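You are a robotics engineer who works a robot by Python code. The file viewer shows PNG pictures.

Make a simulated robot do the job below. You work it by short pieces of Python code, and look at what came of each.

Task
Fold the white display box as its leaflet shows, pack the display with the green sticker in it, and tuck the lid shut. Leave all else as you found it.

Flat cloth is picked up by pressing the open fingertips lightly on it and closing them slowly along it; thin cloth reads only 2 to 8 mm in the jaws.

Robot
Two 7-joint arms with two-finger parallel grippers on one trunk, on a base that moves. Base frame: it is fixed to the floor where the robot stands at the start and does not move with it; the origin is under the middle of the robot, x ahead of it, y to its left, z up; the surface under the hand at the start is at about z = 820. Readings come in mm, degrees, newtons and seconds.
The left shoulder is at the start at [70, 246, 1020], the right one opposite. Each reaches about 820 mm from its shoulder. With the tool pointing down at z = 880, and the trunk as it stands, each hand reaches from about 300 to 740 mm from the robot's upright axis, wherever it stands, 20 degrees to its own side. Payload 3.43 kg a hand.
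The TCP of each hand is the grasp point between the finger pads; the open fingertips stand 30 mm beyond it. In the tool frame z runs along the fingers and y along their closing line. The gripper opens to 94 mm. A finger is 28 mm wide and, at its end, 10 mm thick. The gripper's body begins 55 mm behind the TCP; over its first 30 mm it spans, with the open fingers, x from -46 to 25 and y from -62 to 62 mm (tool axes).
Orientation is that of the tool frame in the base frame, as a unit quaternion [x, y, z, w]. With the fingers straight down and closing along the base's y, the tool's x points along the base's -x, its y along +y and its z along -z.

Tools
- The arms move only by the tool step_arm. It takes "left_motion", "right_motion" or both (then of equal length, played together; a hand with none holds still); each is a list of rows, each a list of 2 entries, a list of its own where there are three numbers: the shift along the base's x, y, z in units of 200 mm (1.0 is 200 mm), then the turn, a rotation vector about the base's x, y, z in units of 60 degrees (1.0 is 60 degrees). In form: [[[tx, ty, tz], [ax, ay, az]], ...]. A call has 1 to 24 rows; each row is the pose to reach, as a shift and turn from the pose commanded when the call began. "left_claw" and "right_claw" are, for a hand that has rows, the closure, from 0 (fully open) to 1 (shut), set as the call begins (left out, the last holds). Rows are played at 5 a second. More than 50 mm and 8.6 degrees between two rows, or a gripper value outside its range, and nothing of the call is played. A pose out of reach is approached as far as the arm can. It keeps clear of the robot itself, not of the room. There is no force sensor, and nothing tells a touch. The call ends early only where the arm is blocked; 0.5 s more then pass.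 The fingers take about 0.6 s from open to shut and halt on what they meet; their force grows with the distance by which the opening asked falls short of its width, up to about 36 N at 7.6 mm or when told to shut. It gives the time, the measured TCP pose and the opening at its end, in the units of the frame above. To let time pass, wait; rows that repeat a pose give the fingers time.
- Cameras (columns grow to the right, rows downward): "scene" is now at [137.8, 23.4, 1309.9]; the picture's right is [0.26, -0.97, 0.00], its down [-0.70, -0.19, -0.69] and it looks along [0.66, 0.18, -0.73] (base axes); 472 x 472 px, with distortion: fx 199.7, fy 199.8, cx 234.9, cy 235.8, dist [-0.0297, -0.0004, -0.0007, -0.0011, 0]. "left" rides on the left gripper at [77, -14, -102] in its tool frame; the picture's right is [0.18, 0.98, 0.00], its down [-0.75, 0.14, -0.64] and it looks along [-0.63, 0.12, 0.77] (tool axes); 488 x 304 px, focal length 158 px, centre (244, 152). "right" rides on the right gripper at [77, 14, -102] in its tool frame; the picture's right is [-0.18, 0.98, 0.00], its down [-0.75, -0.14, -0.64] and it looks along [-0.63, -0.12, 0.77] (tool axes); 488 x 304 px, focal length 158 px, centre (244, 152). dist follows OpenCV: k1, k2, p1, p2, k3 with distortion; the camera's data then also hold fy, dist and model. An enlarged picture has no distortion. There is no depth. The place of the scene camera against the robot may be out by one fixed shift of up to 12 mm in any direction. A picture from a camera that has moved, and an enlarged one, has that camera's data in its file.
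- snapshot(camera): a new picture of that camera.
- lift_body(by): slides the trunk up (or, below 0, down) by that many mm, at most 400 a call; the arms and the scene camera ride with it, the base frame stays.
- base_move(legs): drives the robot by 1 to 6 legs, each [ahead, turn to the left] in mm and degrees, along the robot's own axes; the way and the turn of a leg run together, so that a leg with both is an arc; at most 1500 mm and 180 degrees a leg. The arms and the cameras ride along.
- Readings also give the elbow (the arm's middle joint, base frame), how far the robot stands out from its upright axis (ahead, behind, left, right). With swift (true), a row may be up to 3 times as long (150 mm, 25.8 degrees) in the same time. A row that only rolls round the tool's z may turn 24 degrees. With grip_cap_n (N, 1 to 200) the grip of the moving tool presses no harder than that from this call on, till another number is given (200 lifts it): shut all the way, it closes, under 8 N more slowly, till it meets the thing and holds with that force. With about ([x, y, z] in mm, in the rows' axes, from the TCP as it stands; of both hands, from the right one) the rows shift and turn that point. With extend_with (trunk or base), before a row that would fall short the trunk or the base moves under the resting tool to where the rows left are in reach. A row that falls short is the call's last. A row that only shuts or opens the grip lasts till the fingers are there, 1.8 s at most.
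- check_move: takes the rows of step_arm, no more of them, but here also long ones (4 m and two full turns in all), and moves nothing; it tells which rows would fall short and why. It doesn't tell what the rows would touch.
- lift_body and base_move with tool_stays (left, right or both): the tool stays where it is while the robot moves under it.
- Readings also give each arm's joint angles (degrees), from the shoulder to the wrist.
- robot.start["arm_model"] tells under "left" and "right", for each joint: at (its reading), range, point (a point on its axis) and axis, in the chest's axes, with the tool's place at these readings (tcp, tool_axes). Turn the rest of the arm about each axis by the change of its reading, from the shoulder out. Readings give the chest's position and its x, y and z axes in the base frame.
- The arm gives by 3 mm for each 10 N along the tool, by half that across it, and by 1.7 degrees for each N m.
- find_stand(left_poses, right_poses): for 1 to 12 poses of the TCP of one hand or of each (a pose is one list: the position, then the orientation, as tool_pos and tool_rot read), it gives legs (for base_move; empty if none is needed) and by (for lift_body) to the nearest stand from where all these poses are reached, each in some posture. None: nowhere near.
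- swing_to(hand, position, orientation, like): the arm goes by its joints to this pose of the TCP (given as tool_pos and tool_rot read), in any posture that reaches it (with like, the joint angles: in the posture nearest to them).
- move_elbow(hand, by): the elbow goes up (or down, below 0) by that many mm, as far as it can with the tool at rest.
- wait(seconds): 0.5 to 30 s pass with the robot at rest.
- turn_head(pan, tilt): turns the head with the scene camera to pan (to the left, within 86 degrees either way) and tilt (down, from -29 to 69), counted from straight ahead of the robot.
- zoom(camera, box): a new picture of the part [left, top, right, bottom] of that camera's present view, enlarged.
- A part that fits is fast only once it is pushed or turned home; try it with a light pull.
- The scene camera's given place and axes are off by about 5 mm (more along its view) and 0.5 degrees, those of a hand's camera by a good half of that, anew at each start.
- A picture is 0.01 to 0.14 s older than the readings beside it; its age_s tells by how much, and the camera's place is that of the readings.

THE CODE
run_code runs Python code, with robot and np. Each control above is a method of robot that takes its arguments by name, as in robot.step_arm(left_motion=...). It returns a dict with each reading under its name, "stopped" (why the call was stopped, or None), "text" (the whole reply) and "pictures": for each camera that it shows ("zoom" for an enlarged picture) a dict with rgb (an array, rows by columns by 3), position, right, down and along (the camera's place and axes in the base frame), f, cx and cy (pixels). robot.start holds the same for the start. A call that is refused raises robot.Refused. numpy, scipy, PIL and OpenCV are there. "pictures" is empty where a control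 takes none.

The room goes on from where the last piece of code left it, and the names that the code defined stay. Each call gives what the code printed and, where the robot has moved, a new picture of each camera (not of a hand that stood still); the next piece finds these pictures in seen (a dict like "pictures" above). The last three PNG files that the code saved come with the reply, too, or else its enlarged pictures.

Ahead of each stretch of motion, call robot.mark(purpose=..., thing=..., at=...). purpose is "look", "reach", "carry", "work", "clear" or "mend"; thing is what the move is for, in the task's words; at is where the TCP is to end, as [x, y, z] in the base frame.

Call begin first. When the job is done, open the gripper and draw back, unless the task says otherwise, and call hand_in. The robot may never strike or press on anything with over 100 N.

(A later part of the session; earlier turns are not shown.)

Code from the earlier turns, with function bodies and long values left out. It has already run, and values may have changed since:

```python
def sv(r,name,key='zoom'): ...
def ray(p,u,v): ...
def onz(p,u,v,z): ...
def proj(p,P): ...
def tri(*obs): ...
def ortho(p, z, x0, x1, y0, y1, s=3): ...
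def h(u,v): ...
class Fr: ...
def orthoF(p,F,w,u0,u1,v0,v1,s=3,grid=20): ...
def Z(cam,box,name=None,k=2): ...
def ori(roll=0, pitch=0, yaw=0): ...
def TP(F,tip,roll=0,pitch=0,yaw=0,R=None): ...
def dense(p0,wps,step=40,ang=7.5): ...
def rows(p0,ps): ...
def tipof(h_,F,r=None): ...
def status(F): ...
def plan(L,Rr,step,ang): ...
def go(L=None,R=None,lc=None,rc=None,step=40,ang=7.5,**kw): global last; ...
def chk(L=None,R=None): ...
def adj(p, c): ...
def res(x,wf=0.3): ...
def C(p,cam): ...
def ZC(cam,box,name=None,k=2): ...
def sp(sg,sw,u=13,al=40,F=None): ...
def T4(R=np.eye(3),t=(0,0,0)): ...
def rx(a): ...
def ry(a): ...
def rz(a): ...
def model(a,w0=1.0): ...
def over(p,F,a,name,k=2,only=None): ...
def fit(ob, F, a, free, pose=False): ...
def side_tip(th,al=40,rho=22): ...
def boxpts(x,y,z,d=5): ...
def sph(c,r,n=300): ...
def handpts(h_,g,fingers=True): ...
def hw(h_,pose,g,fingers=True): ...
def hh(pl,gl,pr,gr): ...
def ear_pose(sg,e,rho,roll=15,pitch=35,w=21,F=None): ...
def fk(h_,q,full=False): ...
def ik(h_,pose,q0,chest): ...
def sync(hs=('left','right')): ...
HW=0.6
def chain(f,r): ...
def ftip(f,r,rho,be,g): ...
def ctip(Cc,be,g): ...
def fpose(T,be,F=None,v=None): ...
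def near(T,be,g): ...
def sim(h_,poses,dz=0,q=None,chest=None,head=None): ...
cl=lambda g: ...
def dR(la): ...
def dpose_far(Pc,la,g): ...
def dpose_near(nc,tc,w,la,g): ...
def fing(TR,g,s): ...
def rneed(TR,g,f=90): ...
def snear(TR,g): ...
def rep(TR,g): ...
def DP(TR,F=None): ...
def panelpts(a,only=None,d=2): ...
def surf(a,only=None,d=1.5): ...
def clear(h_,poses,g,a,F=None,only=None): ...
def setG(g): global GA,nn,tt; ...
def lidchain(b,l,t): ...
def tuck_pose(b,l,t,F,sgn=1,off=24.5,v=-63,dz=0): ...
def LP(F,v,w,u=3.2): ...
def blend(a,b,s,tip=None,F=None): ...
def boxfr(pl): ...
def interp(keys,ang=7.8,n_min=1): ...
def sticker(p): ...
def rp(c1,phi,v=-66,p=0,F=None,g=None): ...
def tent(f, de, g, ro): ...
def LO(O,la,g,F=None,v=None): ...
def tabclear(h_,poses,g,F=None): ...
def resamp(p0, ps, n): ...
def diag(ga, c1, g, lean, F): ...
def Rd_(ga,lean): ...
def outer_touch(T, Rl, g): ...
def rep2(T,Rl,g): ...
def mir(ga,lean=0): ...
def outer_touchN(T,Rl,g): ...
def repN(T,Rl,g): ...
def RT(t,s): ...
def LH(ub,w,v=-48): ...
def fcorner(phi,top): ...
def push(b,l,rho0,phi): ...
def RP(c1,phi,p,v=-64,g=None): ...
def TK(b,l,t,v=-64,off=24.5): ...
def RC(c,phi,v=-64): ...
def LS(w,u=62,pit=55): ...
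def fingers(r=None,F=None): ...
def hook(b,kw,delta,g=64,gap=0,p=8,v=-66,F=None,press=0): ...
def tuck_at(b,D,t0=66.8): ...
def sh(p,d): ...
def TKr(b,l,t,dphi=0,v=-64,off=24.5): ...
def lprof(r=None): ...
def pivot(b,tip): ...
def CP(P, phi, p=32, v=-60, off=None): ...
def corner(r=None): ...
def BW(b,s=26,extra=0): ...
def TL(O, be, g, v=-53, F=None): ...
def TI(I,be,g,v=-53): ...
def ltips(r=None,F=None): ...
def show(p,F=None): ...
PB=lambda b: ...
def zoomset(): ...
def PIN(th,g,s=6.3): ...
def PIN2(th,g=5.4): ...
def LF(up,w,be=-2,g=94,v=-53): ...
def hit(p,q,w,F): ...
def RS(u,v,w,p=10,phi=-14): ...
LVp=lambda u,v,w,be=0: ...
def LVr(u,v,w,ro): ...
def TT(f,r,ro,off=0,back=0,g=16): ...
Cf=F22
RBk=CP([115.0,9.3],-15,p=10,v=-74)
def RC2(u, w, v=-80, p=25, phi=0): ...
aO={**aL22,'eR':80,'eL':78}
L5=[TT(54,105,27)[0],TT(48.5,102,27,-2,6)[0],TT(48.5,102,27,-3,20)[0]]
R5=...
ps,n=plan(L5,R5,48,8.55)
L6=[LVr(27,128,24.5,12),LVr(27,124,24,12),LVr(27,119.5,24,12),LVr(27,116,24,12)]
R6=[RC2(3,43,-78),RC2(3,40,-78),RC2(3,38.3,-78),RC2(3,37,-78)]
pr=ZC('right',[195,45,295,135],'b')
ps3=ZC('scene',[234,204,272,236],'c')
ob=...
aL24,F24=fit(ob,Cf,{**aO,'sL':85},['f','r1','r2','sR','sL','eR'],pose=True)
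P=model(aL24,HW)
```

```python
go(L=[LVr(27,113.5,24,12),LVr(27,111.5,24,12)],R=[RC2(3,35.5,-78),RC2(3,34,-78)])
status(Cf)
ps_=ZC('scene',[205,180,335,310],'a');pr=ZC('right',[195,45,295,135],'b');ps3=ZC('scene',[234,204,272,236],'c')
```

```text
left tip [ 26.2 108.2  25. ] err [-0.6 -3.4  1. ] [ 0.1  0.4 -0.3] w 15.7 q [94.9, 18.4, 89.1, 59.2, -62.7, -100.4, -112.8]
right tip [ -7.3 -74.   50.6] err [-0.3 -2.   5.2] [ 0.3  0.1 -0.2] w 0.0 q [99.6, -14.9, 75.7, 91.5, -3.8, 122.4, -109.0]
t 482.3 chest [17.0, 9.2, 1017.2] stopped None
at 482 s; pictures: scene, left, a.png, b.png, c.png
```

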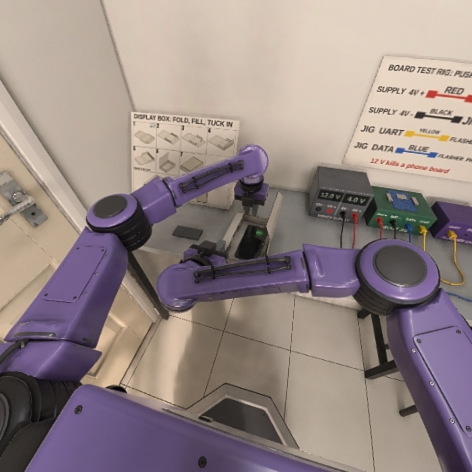

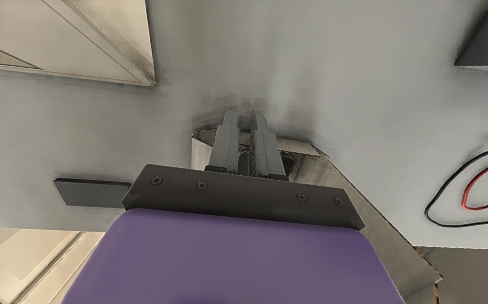

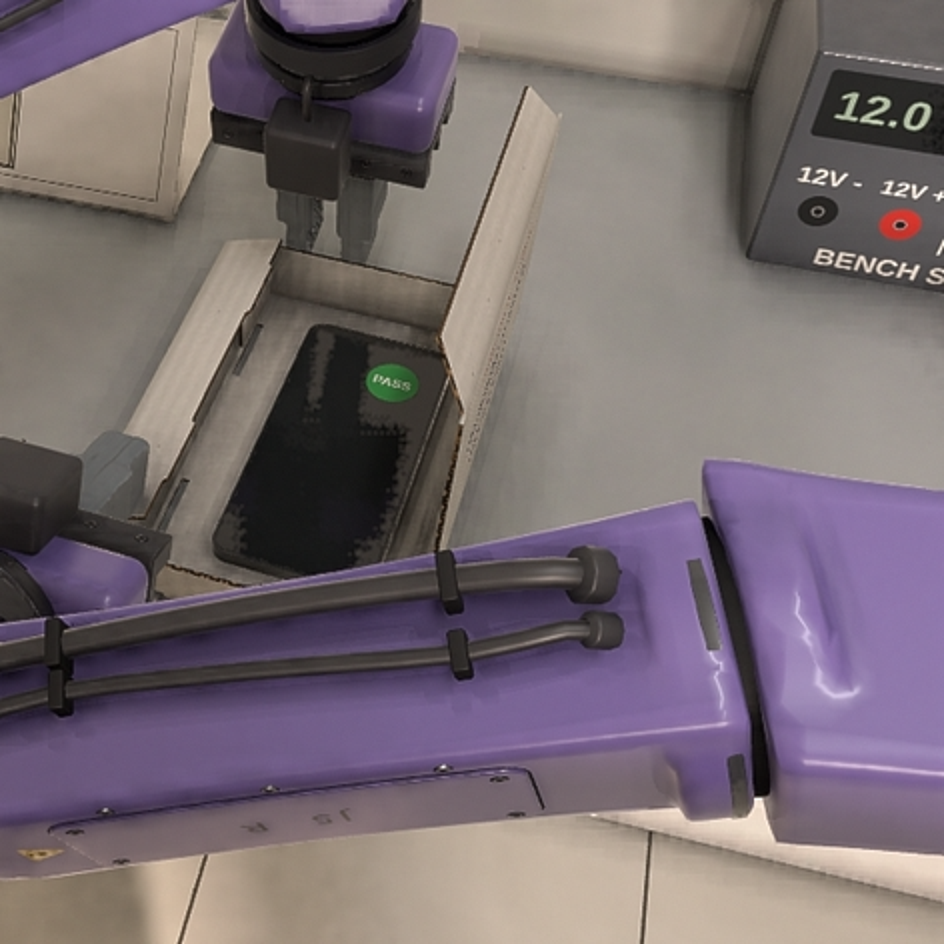

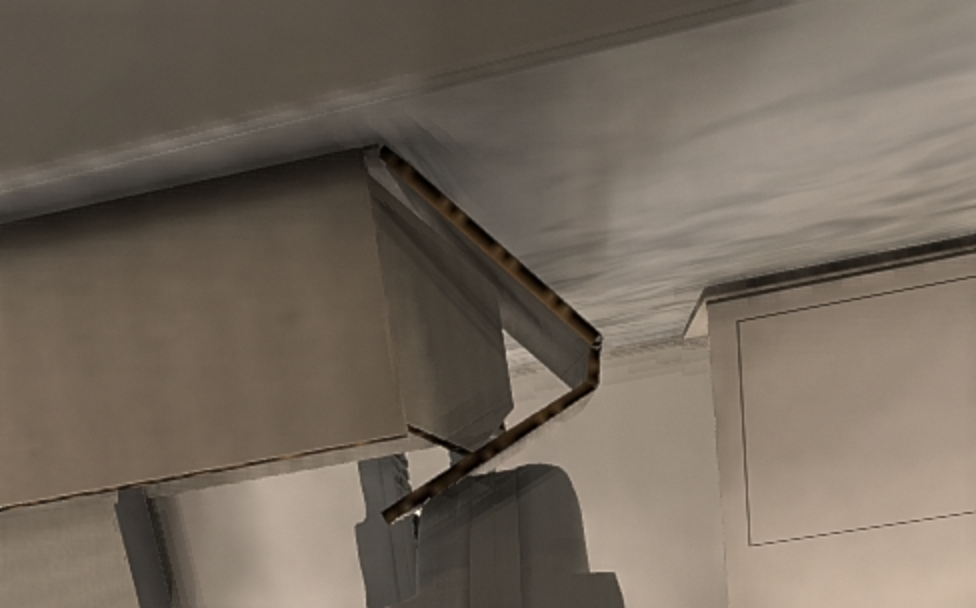

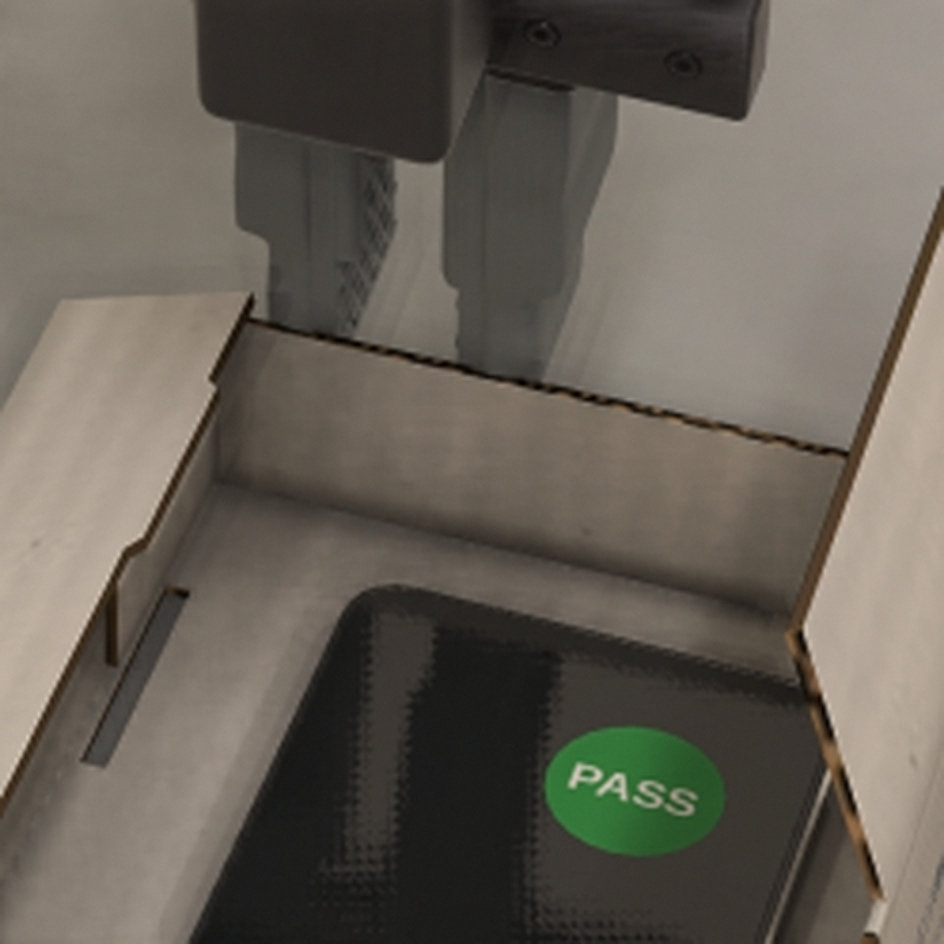

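```python
Cf=Fr(F24.w([-0.3,0.8,0]),F24.th+0.2)
def RY(u,v,w,p=22,phi=-24,psi=15,g=40):
    f=np.radians(phi); y2=np.array([np.cos(f),0,np.sin(f)]); x=np.array([np.sin(f),0,-np.cos(f)]); z=np.array([0,1.,0])
    M=rz(-psi)@rx(-p); Rl=M@np.stack([x,np.cross(z,x),z],1)
    return TP(Cf,np.array([u+0.6,v+2.6,w-1.7])-14*Rl[:,0]+g/2*(M@y2),R=Rl)
def f2v(pose,g=40,w=32.8):
    # most advanced v of the second finger's tip face at the wall's top
    Rm=pose[1].as_matrix(); s=np.sign((Cf.R.T@Rm[:,1])[0]); out=[]
    for y in (g/2,g/2+10):
        A=Cf.l(pose[0]+Rm@[14,s*y,30])+[-.6,-2.6,1.7]; B=Cf.l(pose[0]+Rm@[-14,s*y,30])+[-.6,-2.6,1.7]; out.append((A+(B-A)*(w-A[2])/(B[2]-A[2])).round(1)); 
    return out,A.round(1)
print(rz(-15)@[0,1,0])
for v,w in((-93,41),(-84,40),(-83,35)): print(f2v(RY(0.5,v,w)))
aP={**aL24,'sL':88,'sR':75}
R7=[RC2(2,43,-84),RY(-3,-92,47,24,-8,5,0),RY(-8,-98,49,23,-16,10,0)]
R8=[RY(0.5,-97,46),RY(0.5,-93,41.5)]
print(clear('right',R7,0,aP,Cf),clear('right',R7[-1:]+R8,40,aP,Cf),tabclear('right',R8+[RY(0.5,-83,35)],40))
chk(R=R7+R8+[RY(0.5,-83,35)])
sim('right',R7+R8);
```

```text
[0.25881905 0.96592583 0.        ]
([array([  38.1, -106.5,   32.8]), array([  48.7, -109.3,   32.8])], array([  42.6, -112.2,   22.1]))
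([array([ 38.7, -97.2,  32.8]), array([  49.3, -100.1,   32.8])], array([  42.6, -103.2,   21.1]))
([array([ 41.5, -94.9,  32.8]), array([ 52.1, -97.8,  32.8])], array([  42.6, -102.2,   16.1]))
[3.0, 4.0, 11.0] [8.0, 7.0, 2.0] [28.0, 23.0, 14.0]
every row is in reach
[  89.  -13.   83.   91.  -21.  132. -123.] 0.0 elb [ 345. -150.   -7.] wr [289. 178. -49.]
[  84.  -15.   86.   89.  -37.  145. -127.] 0.0 elb [ 340. -142.  -31.] wr [283. 188. -49.]
[  88.  -20.   83.   84.  -34.  151. -117.] 0.0 elb [ 332. -120.  -11.] wr [279. 209. -51.]
[ 98. -21.  75.  87. -21. 152. -98.] 0.0 elb [ 330. -118.   27.] wr [272. 200. -65.]
[ 96. -20.  75.  86. -22. 151. -98.] 0.0 elb [ 331. -119.   21.] wr [276. 199. -70.]
at 482 s; pictures: scene
```

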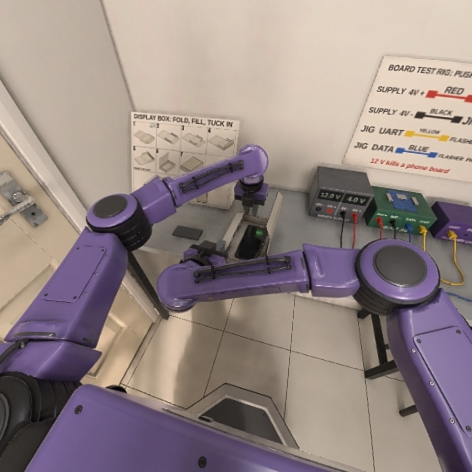

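```python
R7=[RC2(4,44,-82,25,-3),RY(4,-97,49,24,-10,5,0)]
R8=[RY(-3,-99,50,23,-17,10),RY(0.5,-98,45),RY(0.5,-91,41.5),RY(0.5,-86,40.5)]
print(clear('right',R7[-1:]+R8,40,aP,Cf))
robot.mark(purpose='mend',thing='white display box',at=RY(0.5,-83,35)[0].round().tolist())
ok=go(R=R7,ang=8.55)
if ok: go(R=R8,rc=cl(40),ang=8.55)
status(Cf); print(fingers())
ps_=ZC('scene',[205,180,335,310],'a');pr=ZC('right',[185,45,325,155],'b');ps3=ZC('scene',[234,204,272,236],'c')
```

```text
[11.0, 8.0, 8.0, 1.0, 0.0]
left tip [ 25.5 110.4  24.9] err [-1.  -3.1  0.9] [ 0.   0.4 -0.3] w 15.7 q [94.9, 18.4, 89.1, 59.2, -62.7, -100.4, -112.8]
right tip [ 24.5 -90.8  44.5] err [ 0.  -3.   1.3] [0.2 0.3 0.3] w 39.9 q [101.2, -21.4, 72.6, 86.6, -9.6, 143.4, -88.5]
t 485.0 chest [17.3, 9.8, 1017.5] stopped None
{'f1back': [array([ -7.5, -82.7,  44.1]), array([ -12.6, -102.4,   52.3]), array([  6.1, -76.3,  67.8])], 'f1pad': [array([  0.9, -86.4,  40.3]), array([  -4.2, -106.2,   48.5]), array([ 14.5, -80.1,  64. ])], 'f2pad': [array([  34.6, -101.5,   25. ]), array([  29.4, -121.3,   33.3]), array([ 48.1, -95.2,  48.7])]}
at 485 s; pictures: scene, right, a.png, b.png, c.png
```

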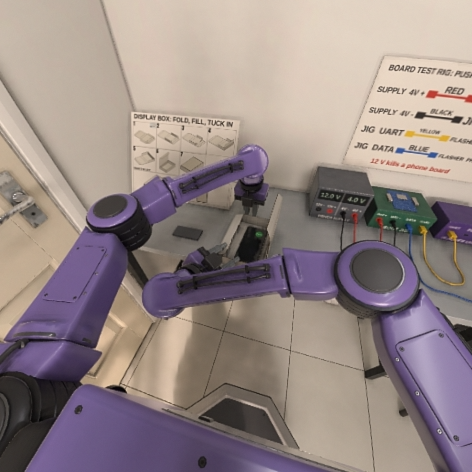

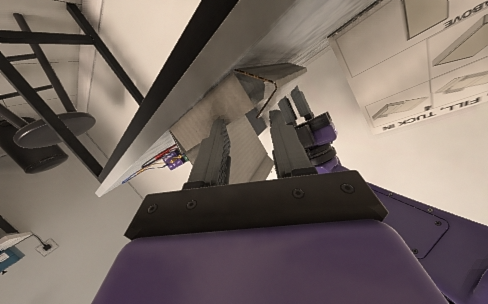

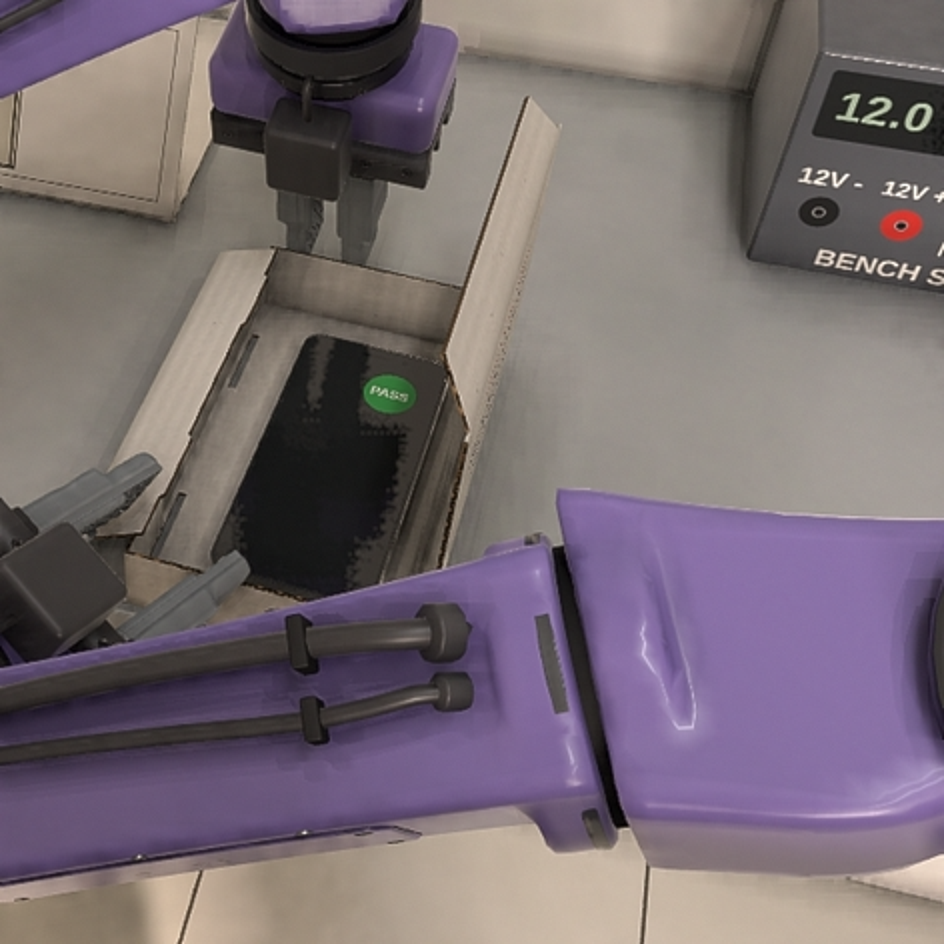

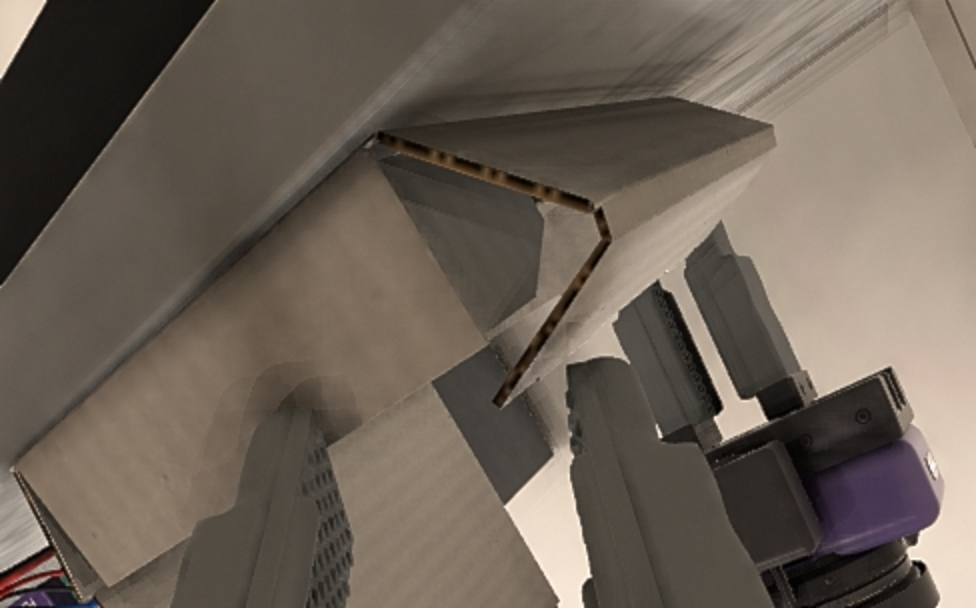

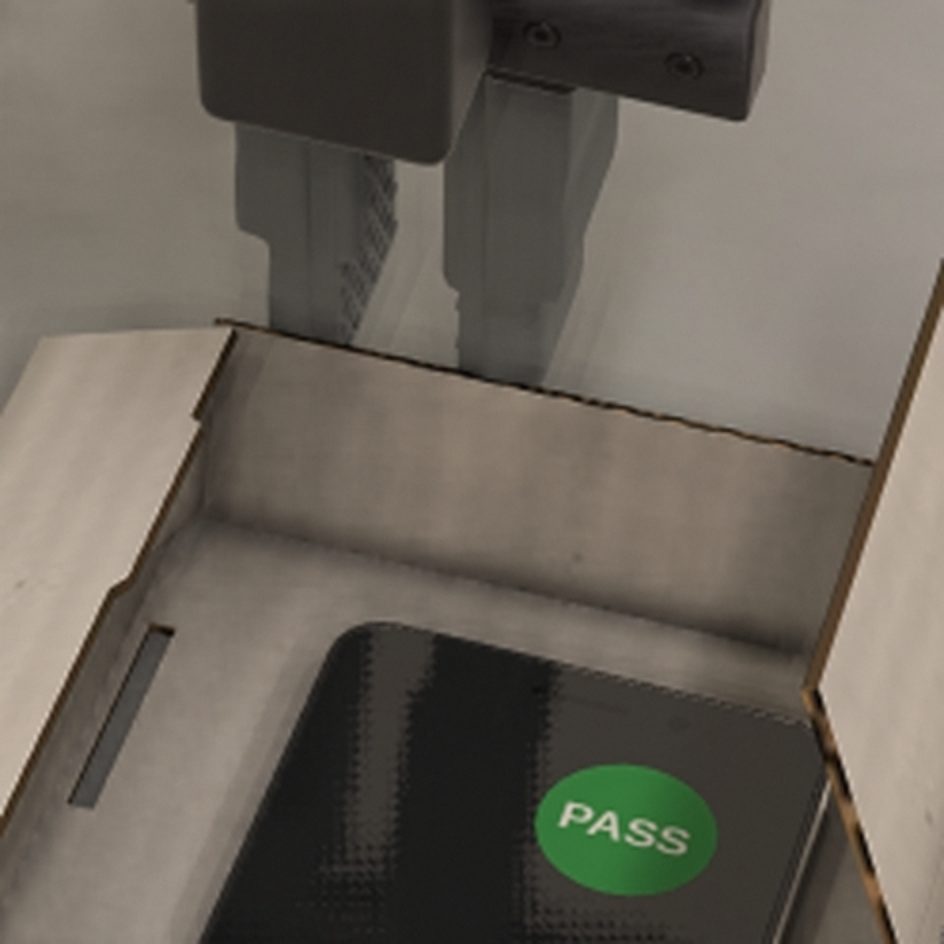

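```python
ob=[(pr,'front',0,(378,135)),(pr,'front',1,(594,207)),(pr,'inner',0,(606,238)),(pr,'inner',1,(498,405)),(pr,'sideR',1,(488,343)),(pr,'earR',2,(535,290)),(pr,'back',0,(16,471)),(pr,'sideR',2,(108,587)),(pr,'front',3,(672,97)),(pr,'front',2,(772,126)),
    (ps3,'sideL',1,(217,321)),(ps3,'inner',11,(44,338)),(ps3,'inner',10,(236,328)),(ps3,'slotL',3,(152,624)),(ps3,'slotL',2,(175,629)),(ps3,'slotL',0,(69,803)),(ps3,'slotL',1,(93,807))]
aL25,F25=fit(ob,Cf,{**aL24,'sR':88},['f','r1','r2','sR','sL','eR'],pose=True)
over(pr,F25,aL25,'a',only=['front','ridge','inner','sideR','earR']); over(ps3,F25,aL25,'b',only=['inner','sideL','earL','slotL'])
P=model(aL25,HW); print(P['inner'].round(1)[[0,1]],P['earR'].round(1)); print(fingers(F=F25),tipof('left',F25))
```

```text
{'f': 47.8, 'r1': 77.6, 'r2': 31.4, 'sR': 83.8, 'sL': 81.0, 'eR': 98.0, 'du': 0.8, 'dv': -7.5, 'dth': 0.9} res mm [0.4, 0.8, 1.6, 0.1, 0.4, -0.1, 0.1, 0.0, -0.4, 1.8, -1.2, -1.9, 0.5, -0.1, -1.7, 2.7, 0.3, 1.7, 2.7, 1.3, -1.0, -0.6, 0.4, 0.1, 0.1, 0.0, 0.2, -0.5, 0.3, -0.4, 0.2, -0.6, 0.3, -0.3]
[[-19.8 -91.5  28.3]
 [  8.2 -88.5  40.3]] [[  1.5 -93.8   3.1]
 [  7.2 -53.4   7.5]
 [  7.2 -55.4  25.9]
 [  4.4 -76.2  34. ]
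 [  1.5 -96.9  31.7]]
{'f1back': [array([ -9.4, -75. ,  44.1]), array([-14.9, -94.7,  52.3]), array([  4.2, -68.9,  67.8])], 'f1pad': [array([ -1.1, -79. ,  40.3]), array([ -6.5, -98.6,  48.5]), array([ 12.6, -72.9,  64. ])], 'f2pad': [array([ 32.3, -94.6,  25. ]), array([  26.9, -114.3,   33.3]), array([ 46. , -88.5,  48.7])]} [ 26.57000025 117.49240246  24.8581759 ]
at 485 s; pictures: a.png, b.png
```

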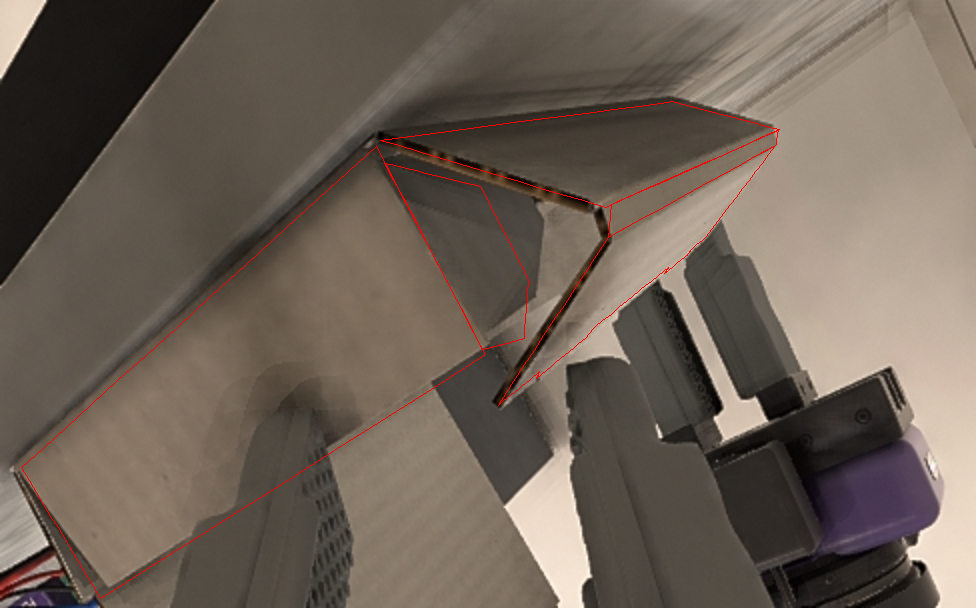

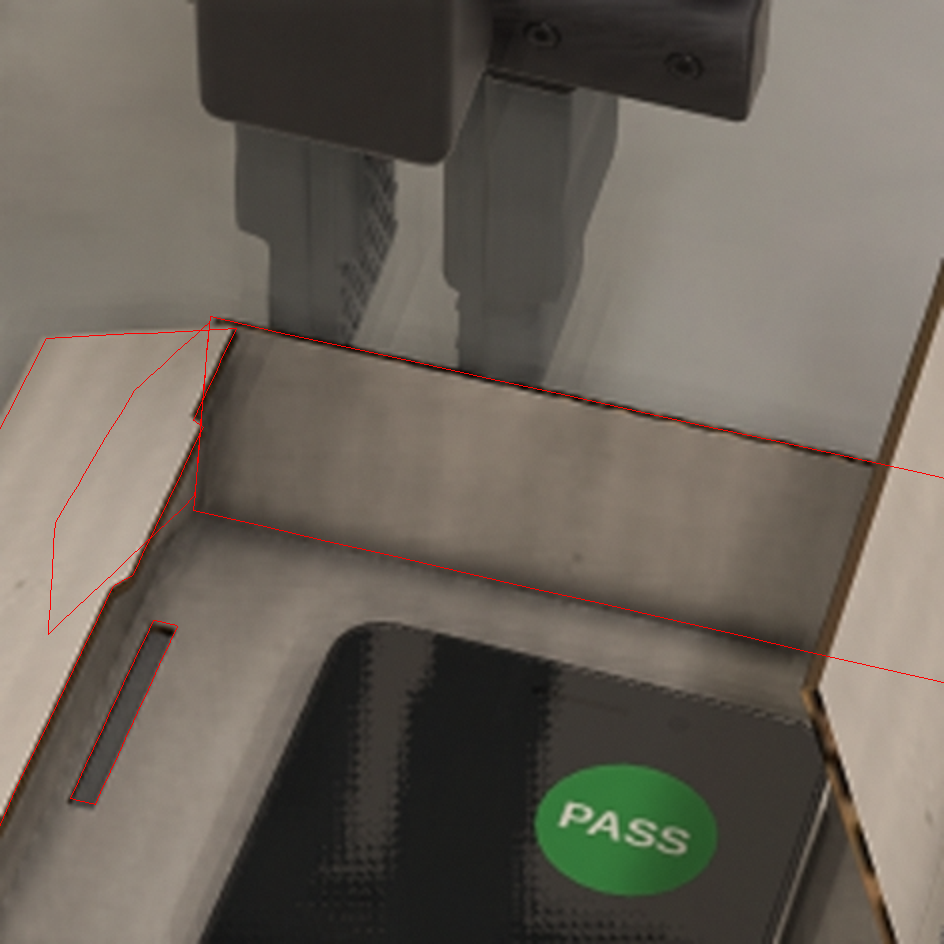

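```python
go(R=[RY(0.5,-82,40),RY(0.5,-82.5,37.5),RY(0.5,-83.3,35.3)])
status(Cf); print(fingers())
ps_=ZC('scene',[205,180,335,310],'a');pr=ZC('right',[185,45,325,155],'b');ps3=ZC('scene',[234,204,272,236],'c')
```

```text
left tip [ 25.5 110.3  25. ] err [-1.  -3.2  1. ] [ 0.   0.4 -0.3] w 15.7 q [94.9, 18.4, 89.1, 59.2, -62.7, -100.5, -112.8]
right tip [ 25.  -89.7  39.8] err [ 0.5 -4.5  1.8] [0.2 0.2 0.3] w 39.9 q [100.4, -21.3, 72.1, 86.2, -9.8, 142.7, -88.0]
t 486.0 chest [17.2, 9.7, 1017.6] stopped None
{'f1back': [array([ -7. , -81.5,  39.5]), array([ -12.2, -101.3,   47.6]), array([  6.6, -75.2,  63.1])], 'f1pad': [array([  1.4, -85.3,  35.6]), array([  -3.7, -105. ,   43.8]), array([ 15. , -79. ,  59.3])], 'f2pad': [array([  35.1, -100.4,   20.4]), array([  29.9, -120.1,   28.6]), array([ 48.6, -94.1,  44.1])]}
at 486 s; pictures: scene, right, a.png, b.png, c.png
```

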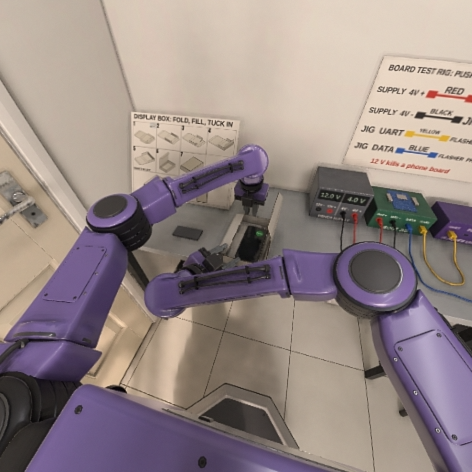

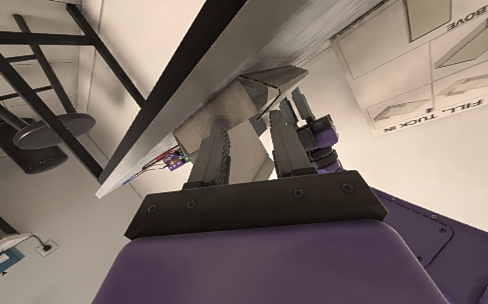

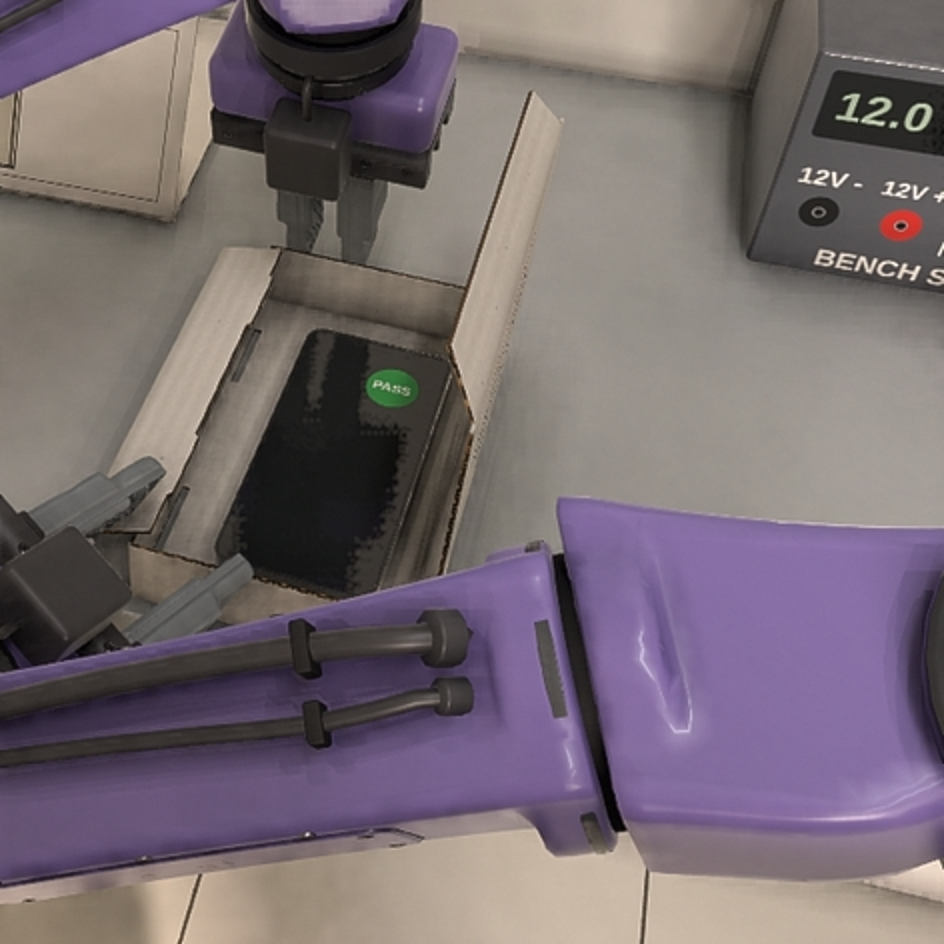

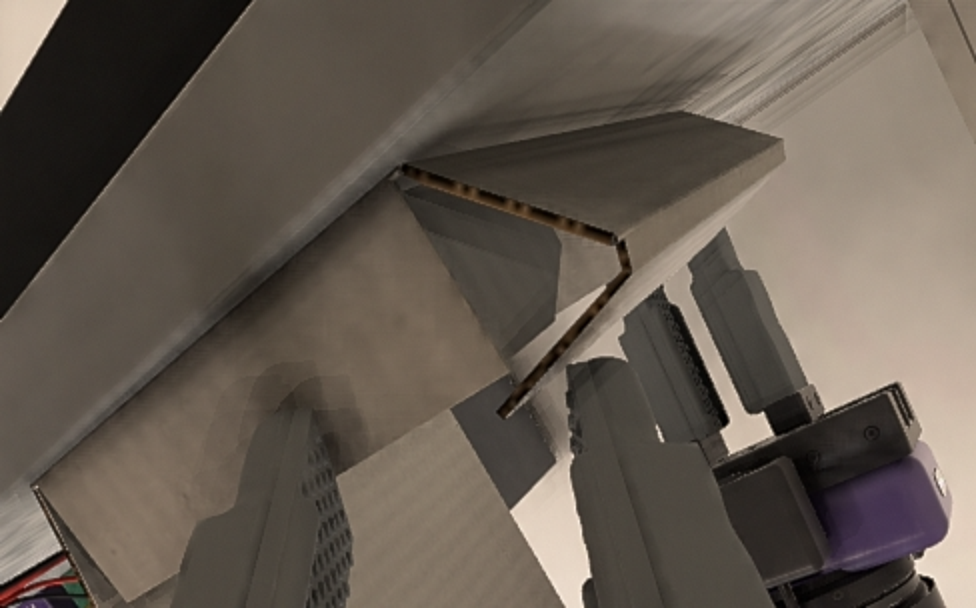

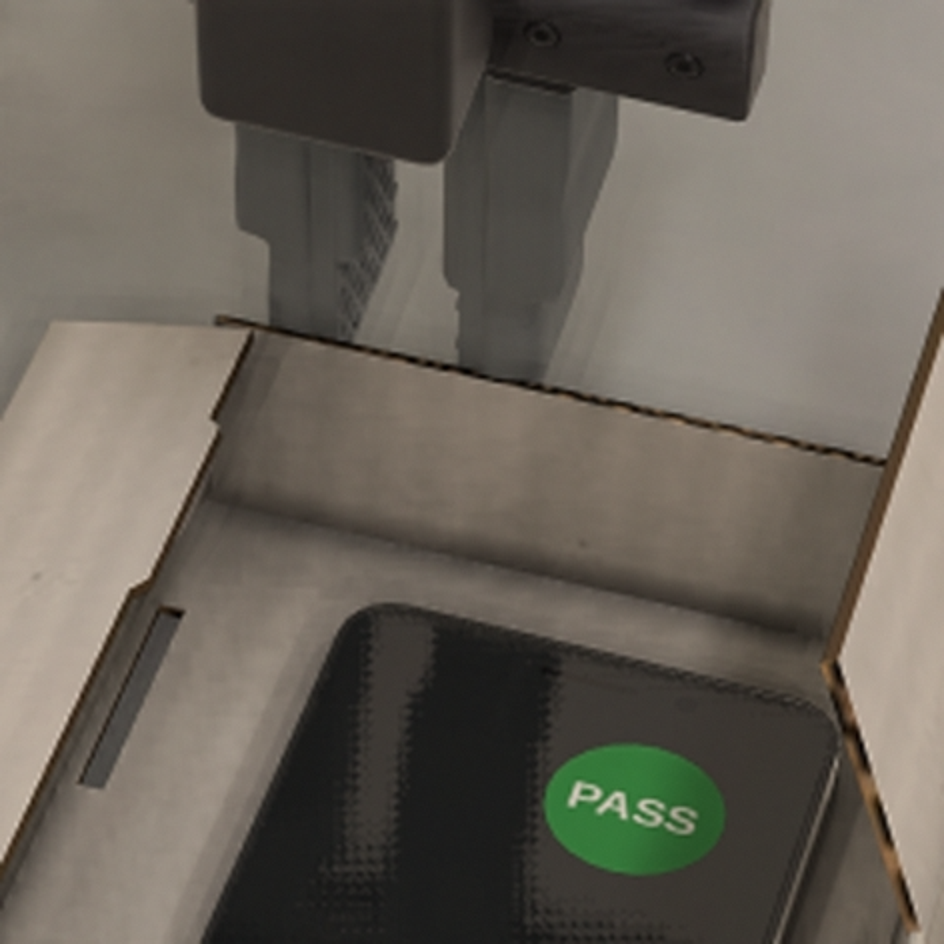

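```python
ps2=ZC('scene',[214,234,246,266],'c')
ob=[(pr,'front',0,(401,170)),(pr,'front',1,(617,240)),(pr,'inner',0,(626,272)),(pr,'inner',1,(502,414)),(pr,'sideR',1,(508,375)),(pr,'back',0,(35,486)),(pr,'sideR',2,(130,603)),(pr,'front',3,(683,111)),(pr,'front',2,(781,139))]
a_,F_=fit(ob,Cf,{**aL24,'sR':88,'r1':60},['f','r2','sR'],pose=True); print(model(a_,HW)['inner'].round(1)[[0,1]])
ob=[(ps3,'sideL',1,(217,319)),(ps3,'inner',11,(52,322)),(ps3,'inner',10,(252,331)),(ps3,'slotL',3,(161,606)),(ps3,'slotL',2,(184,611)),(ps3,'slotL',0,(79,784)),(ps3,'slotL',1,(103,788)),(ps_,'inner',1,(153,531)),(ps_,'inner',0,(96,531)),(ps_,'sideR',1,(131,545)),(ps_,'slotR',0,(182,486))]
aL26,F26=fit(ob,Cf,a_,['f','r2','sR','sL'],pose=True); print(model(aL26,HW)['inner'].round(1)[[0,1]])
over(pr,F_,a_,'a',only=['front','ridge','inner','sideR']); over(ps3,F26,aL26,'b',only=['inner','sideL','slotL']); over(ps2,F26,aL26,'c',only=['front','inner','sideR','slotR'])
```

```text
{'f': 49.8, 'r2': 51.6, 'sR': 89.3, 'du': 1.9, 'dv': -1.9, 'dth': 1.3} res mm [-1.1, -1.4, -0.8, -0.3, -0.6, -1.0, -0.1, 0.1, -0.5, -1.4, -0.1, -2.0, -1.1, -1.3, -1.1, -0.4, 1.1, 1.0]
[[-20.  -91.5  29.6]
 [  9.  -88.5  39.3]]
{'f': 52.5, 'r2': 50.9, 'sR': 90.3, 'sL': 86.3, 'du': 1.9, 'dv': -4.4, 'dth': 2.0} res mm [-1.5, -0.7, 0.9, -0.9, 0.7, -1.1, -0.3, -0.1, -0.1, -0.0, 0.3, -0.1, 0.4, 0.2, 1.8, 0.2, -4.0, 0.9, 0.3, 0.1, 1.5, 0.9]
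[[-18.5 -91.5  30.5]
 [ 10.7 -88.5  39.2]]
at 486 s; pictures: a.png, b.png, c.png
```

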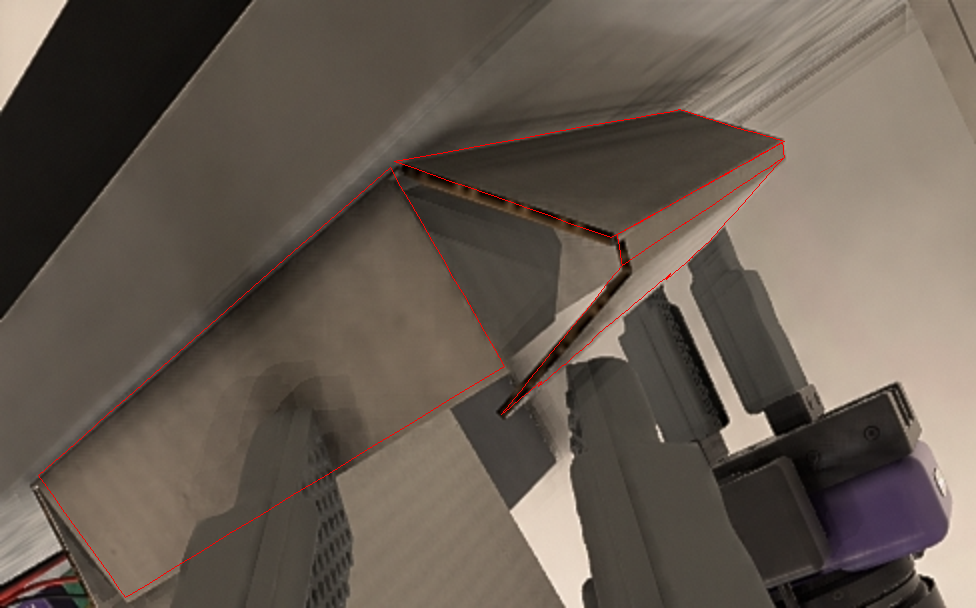

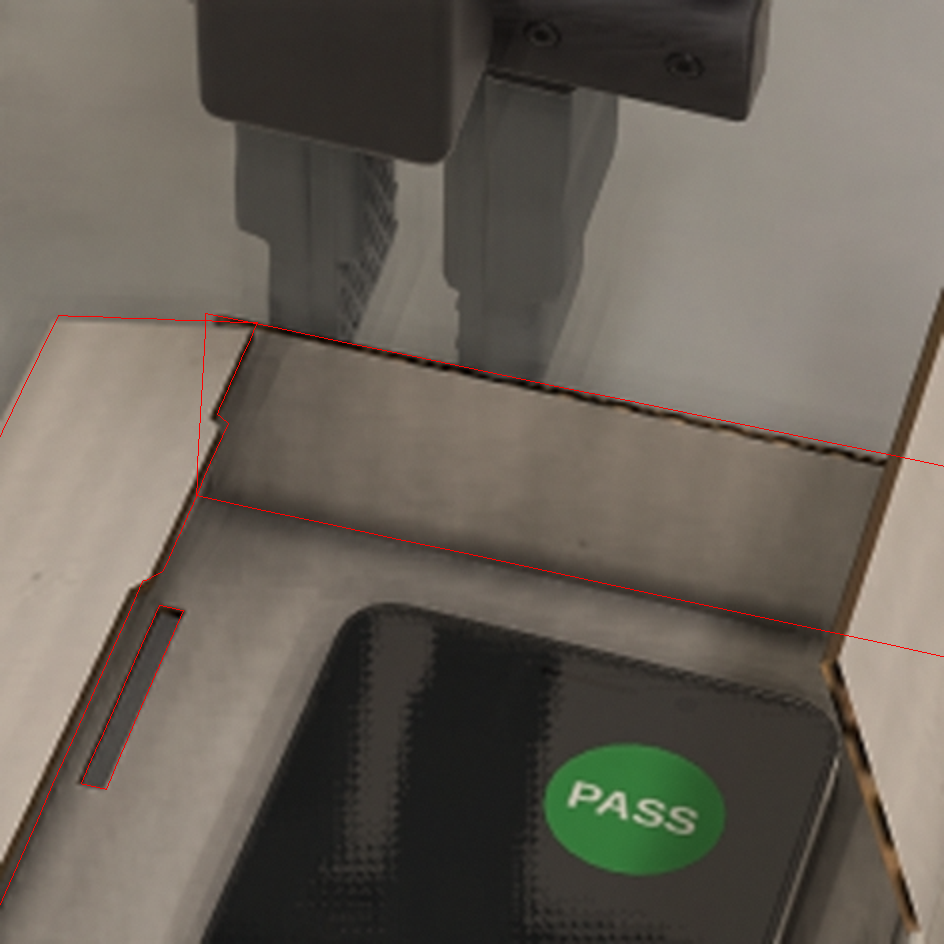

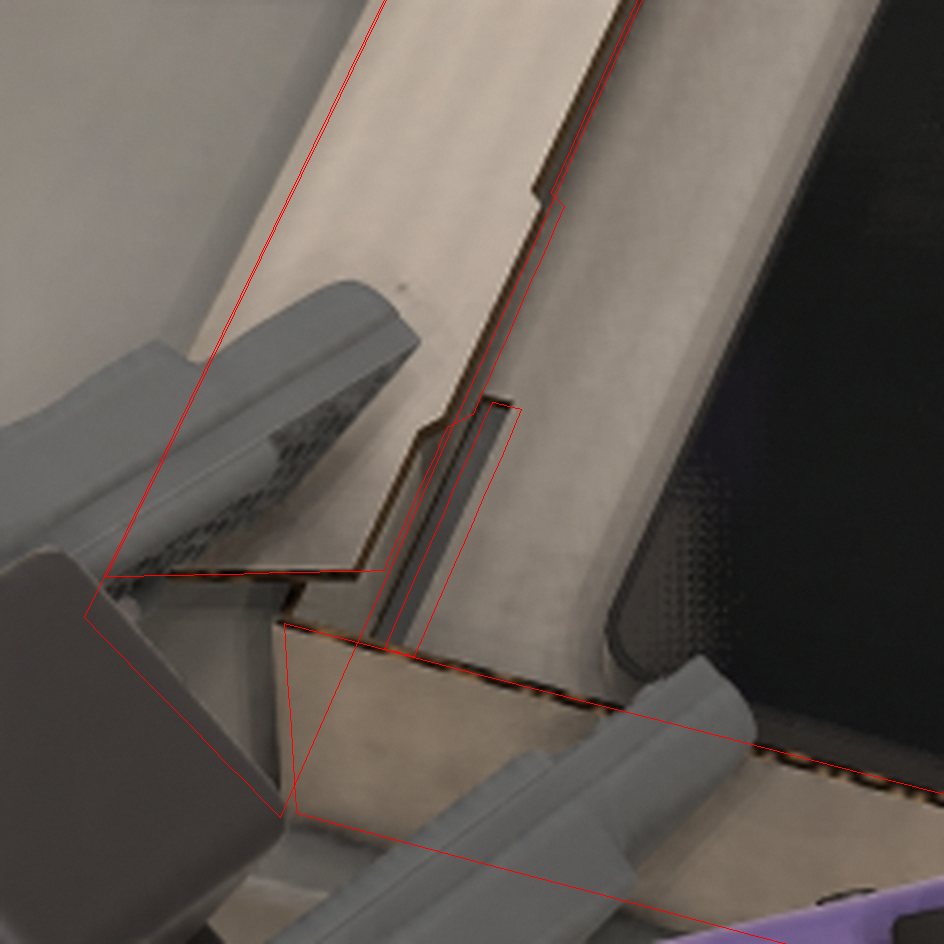

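```python
go(R=[RY(1.5,-83,32.9)])
status(Cf); print(fingers())
pr=ZC('right',[185,45,325,155],'a');ps3=ZC('scene',[234,204,272,236],'b');ps2=ZC('scene',[214,234,246,266],'c')
```

```text
left tip [ 25.5 110.3  25. ] err [-1.  -3.2  1. ] [ 0.   0.4 -0.3] w 15.7 q [94.9, 18.4, 89.1, 59.2, -62.7, -100.4, -112.8]
right tip [ 25.3 -88.7  39.1] err [-0.3 -3.9  3.5] [0.3 0.4 0.2] w 40.0 q [100.3, -21.3, 71.9, 86.4, -9.9, 142.6, -87.8]
t 486.7 chest [17.2, 9.7, 1017.6] stopped None
{'f1back': [array([ -6.8, -80.5,  38.9]), array([ -11.9, -100.2,   47. ]), array([  6.8, -74.2,  62.5])], 'f1pad': [array([  1.6, -84.3,  35. ]), array([  -3.5, -104. ,   43.2]), array([ 15.2, -78. ,  58.7])], 'f2pad': [array([ 35.3, -99.4,  19.6]), array([  30.1, -119.2,   27.8]), array([ 48.9, -93.2,  43.3])]}
at 487 s; pictures: scene, a.png, b.png, c.png
```

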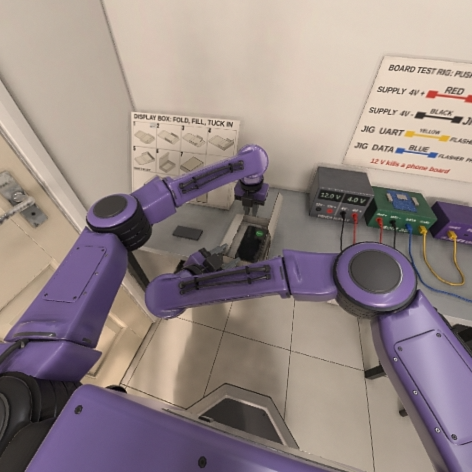

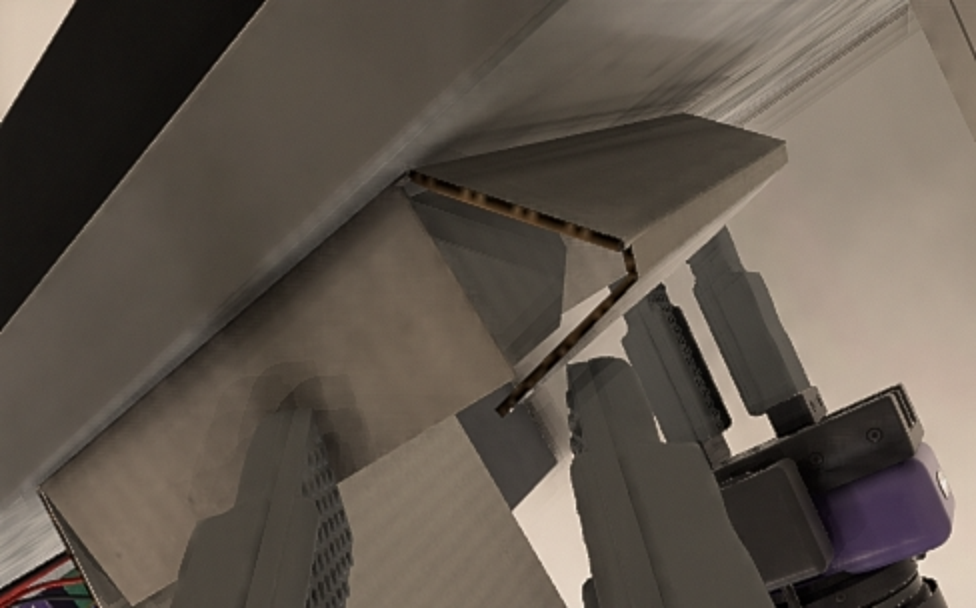

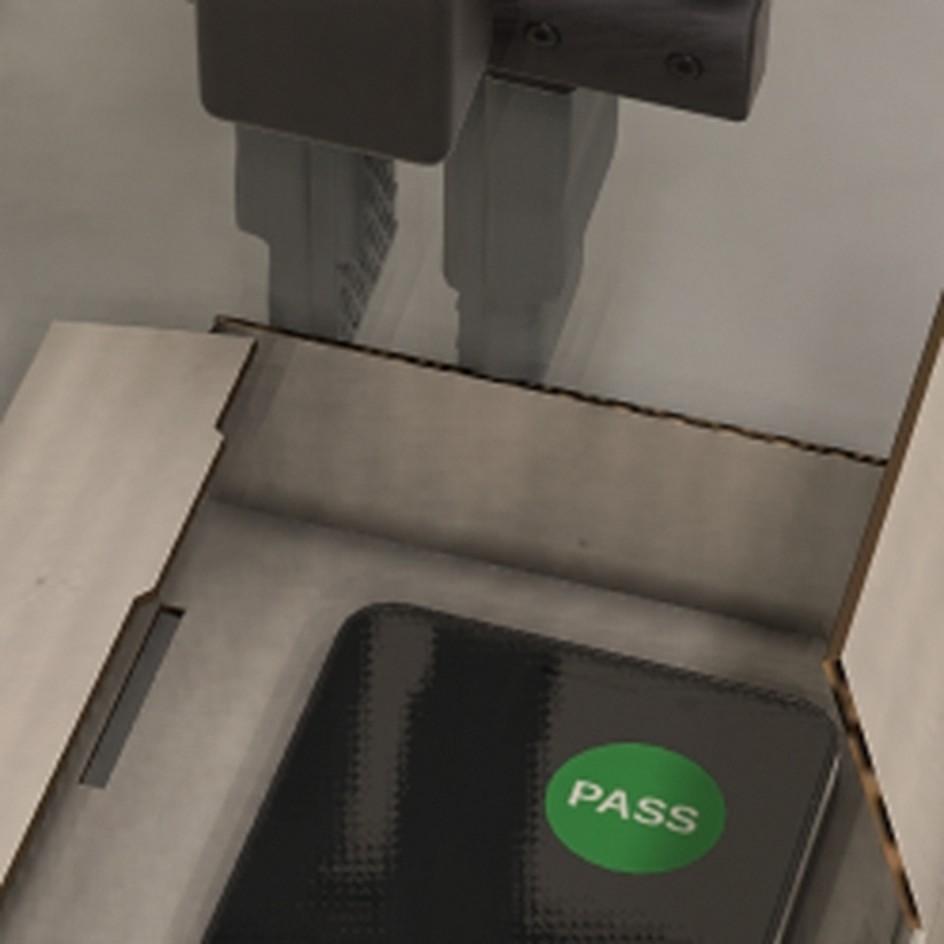

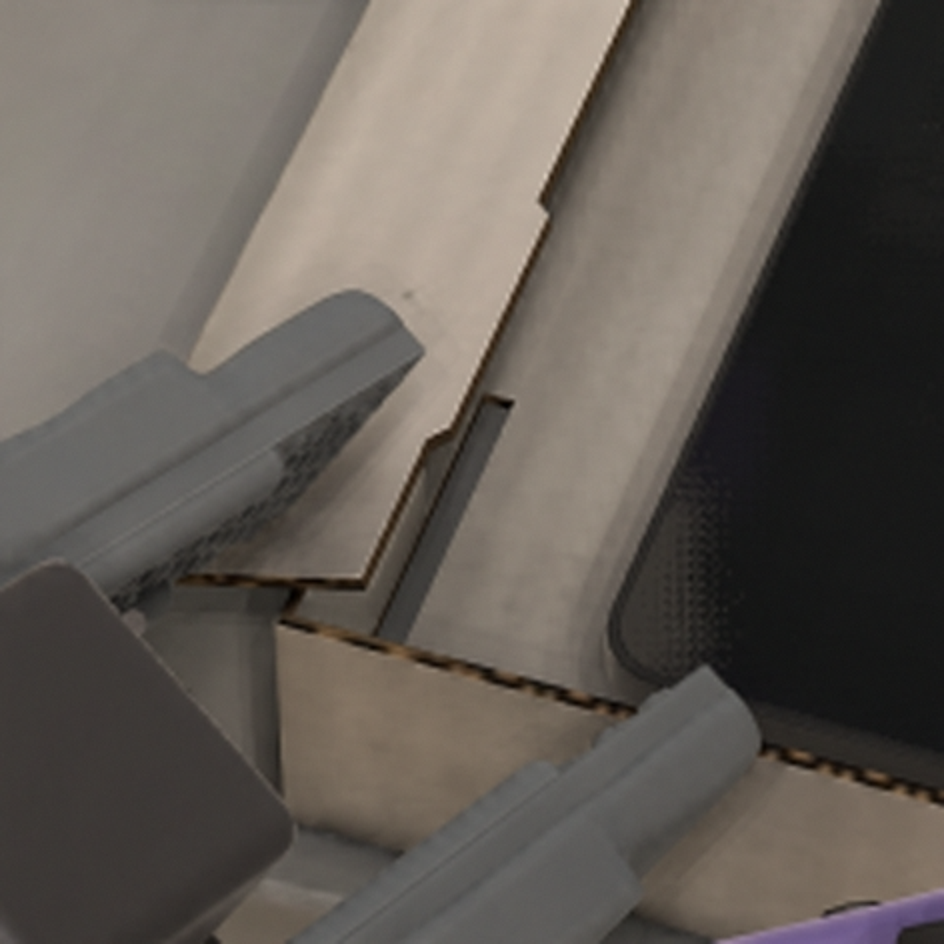

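```python
ps_=ZC('scene',[205,180,335,310],'a')
ob=[(ps3,'sideL',1,(217,318)),(ps3,'inner',11,(52,323)),(ps3,'inner',10,(255,340)),(ps3,'slotL',3,(162,606)),(ps3,'slotL',2,(184,611)),(ps3,'slotL',0,(80,784)),(ps3,'slotL',1,(104,788)),(ps2,'inner',1,(365,583)),(ps2,'inner',2,(427,444)),(ps2,'sideR',1,(279,620)),(ps2,'slotR',0,(488,395)),(ps2,'slotR',1,(513,402)),(ps2,'sideR',0,(288,821))]
aL26,F26=fit(ob,Cf,{**a_,'r1':60,'sL':87},['f','r2','sR','sL'],pose=True); print(model(aL26,HW)['inner'].round(1)[[0,1]])
over(pr,F26,aL26,'a',only=['front','ridge','inner','sideR']); over(ps3,F26,aL26,'b',only=['inner','sideL','slotL']); over(ps2,F26,aL26,'c',only=['front','inner','sideR','slotR'])
print(fingers(F=F26))
```

```text
{'f': 49.3, 'r2': 57.9, 'sR': 91.1, 'sL': 86.3, 'du': 1.6, 'dv': -4.4, 'dth': 1.4} res mm [-0.8, -0.4, 0.0, -0.5, -0.3, 0.0, 0.1, 0.1, 0.4, 0.2, 0.3, 0.0, 0.4, 0.3, -0.1, 0.2, 0.2, -0.1, -0.4, -0.2, -0.1, 0.7, 0.5, 0.8, -0.1, -1.0]
[[-20.2 -91.5  29.4]
 [  9.5 -88.5  36.2]]
{'f1back': [array([-10.3, -75.8,  38.9]), array([-15.9, -95.4,  47. ]), array([  3.5, -69.9,  62.5])], 'f1pad': [array([ -2. , -79.8,  35. ]), array([ -7.6, -99.4,  43.2]), array([ 11.8, -73.9,  58.7])], 'f2pad': [array([ 31.3, -95.7,  19.6]), array([  25.7, -115.4,   27.8]), array([ 45.1, -89.8,  43.3])]}
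at 487 s; pictures: a.png, b.png, c.png
```

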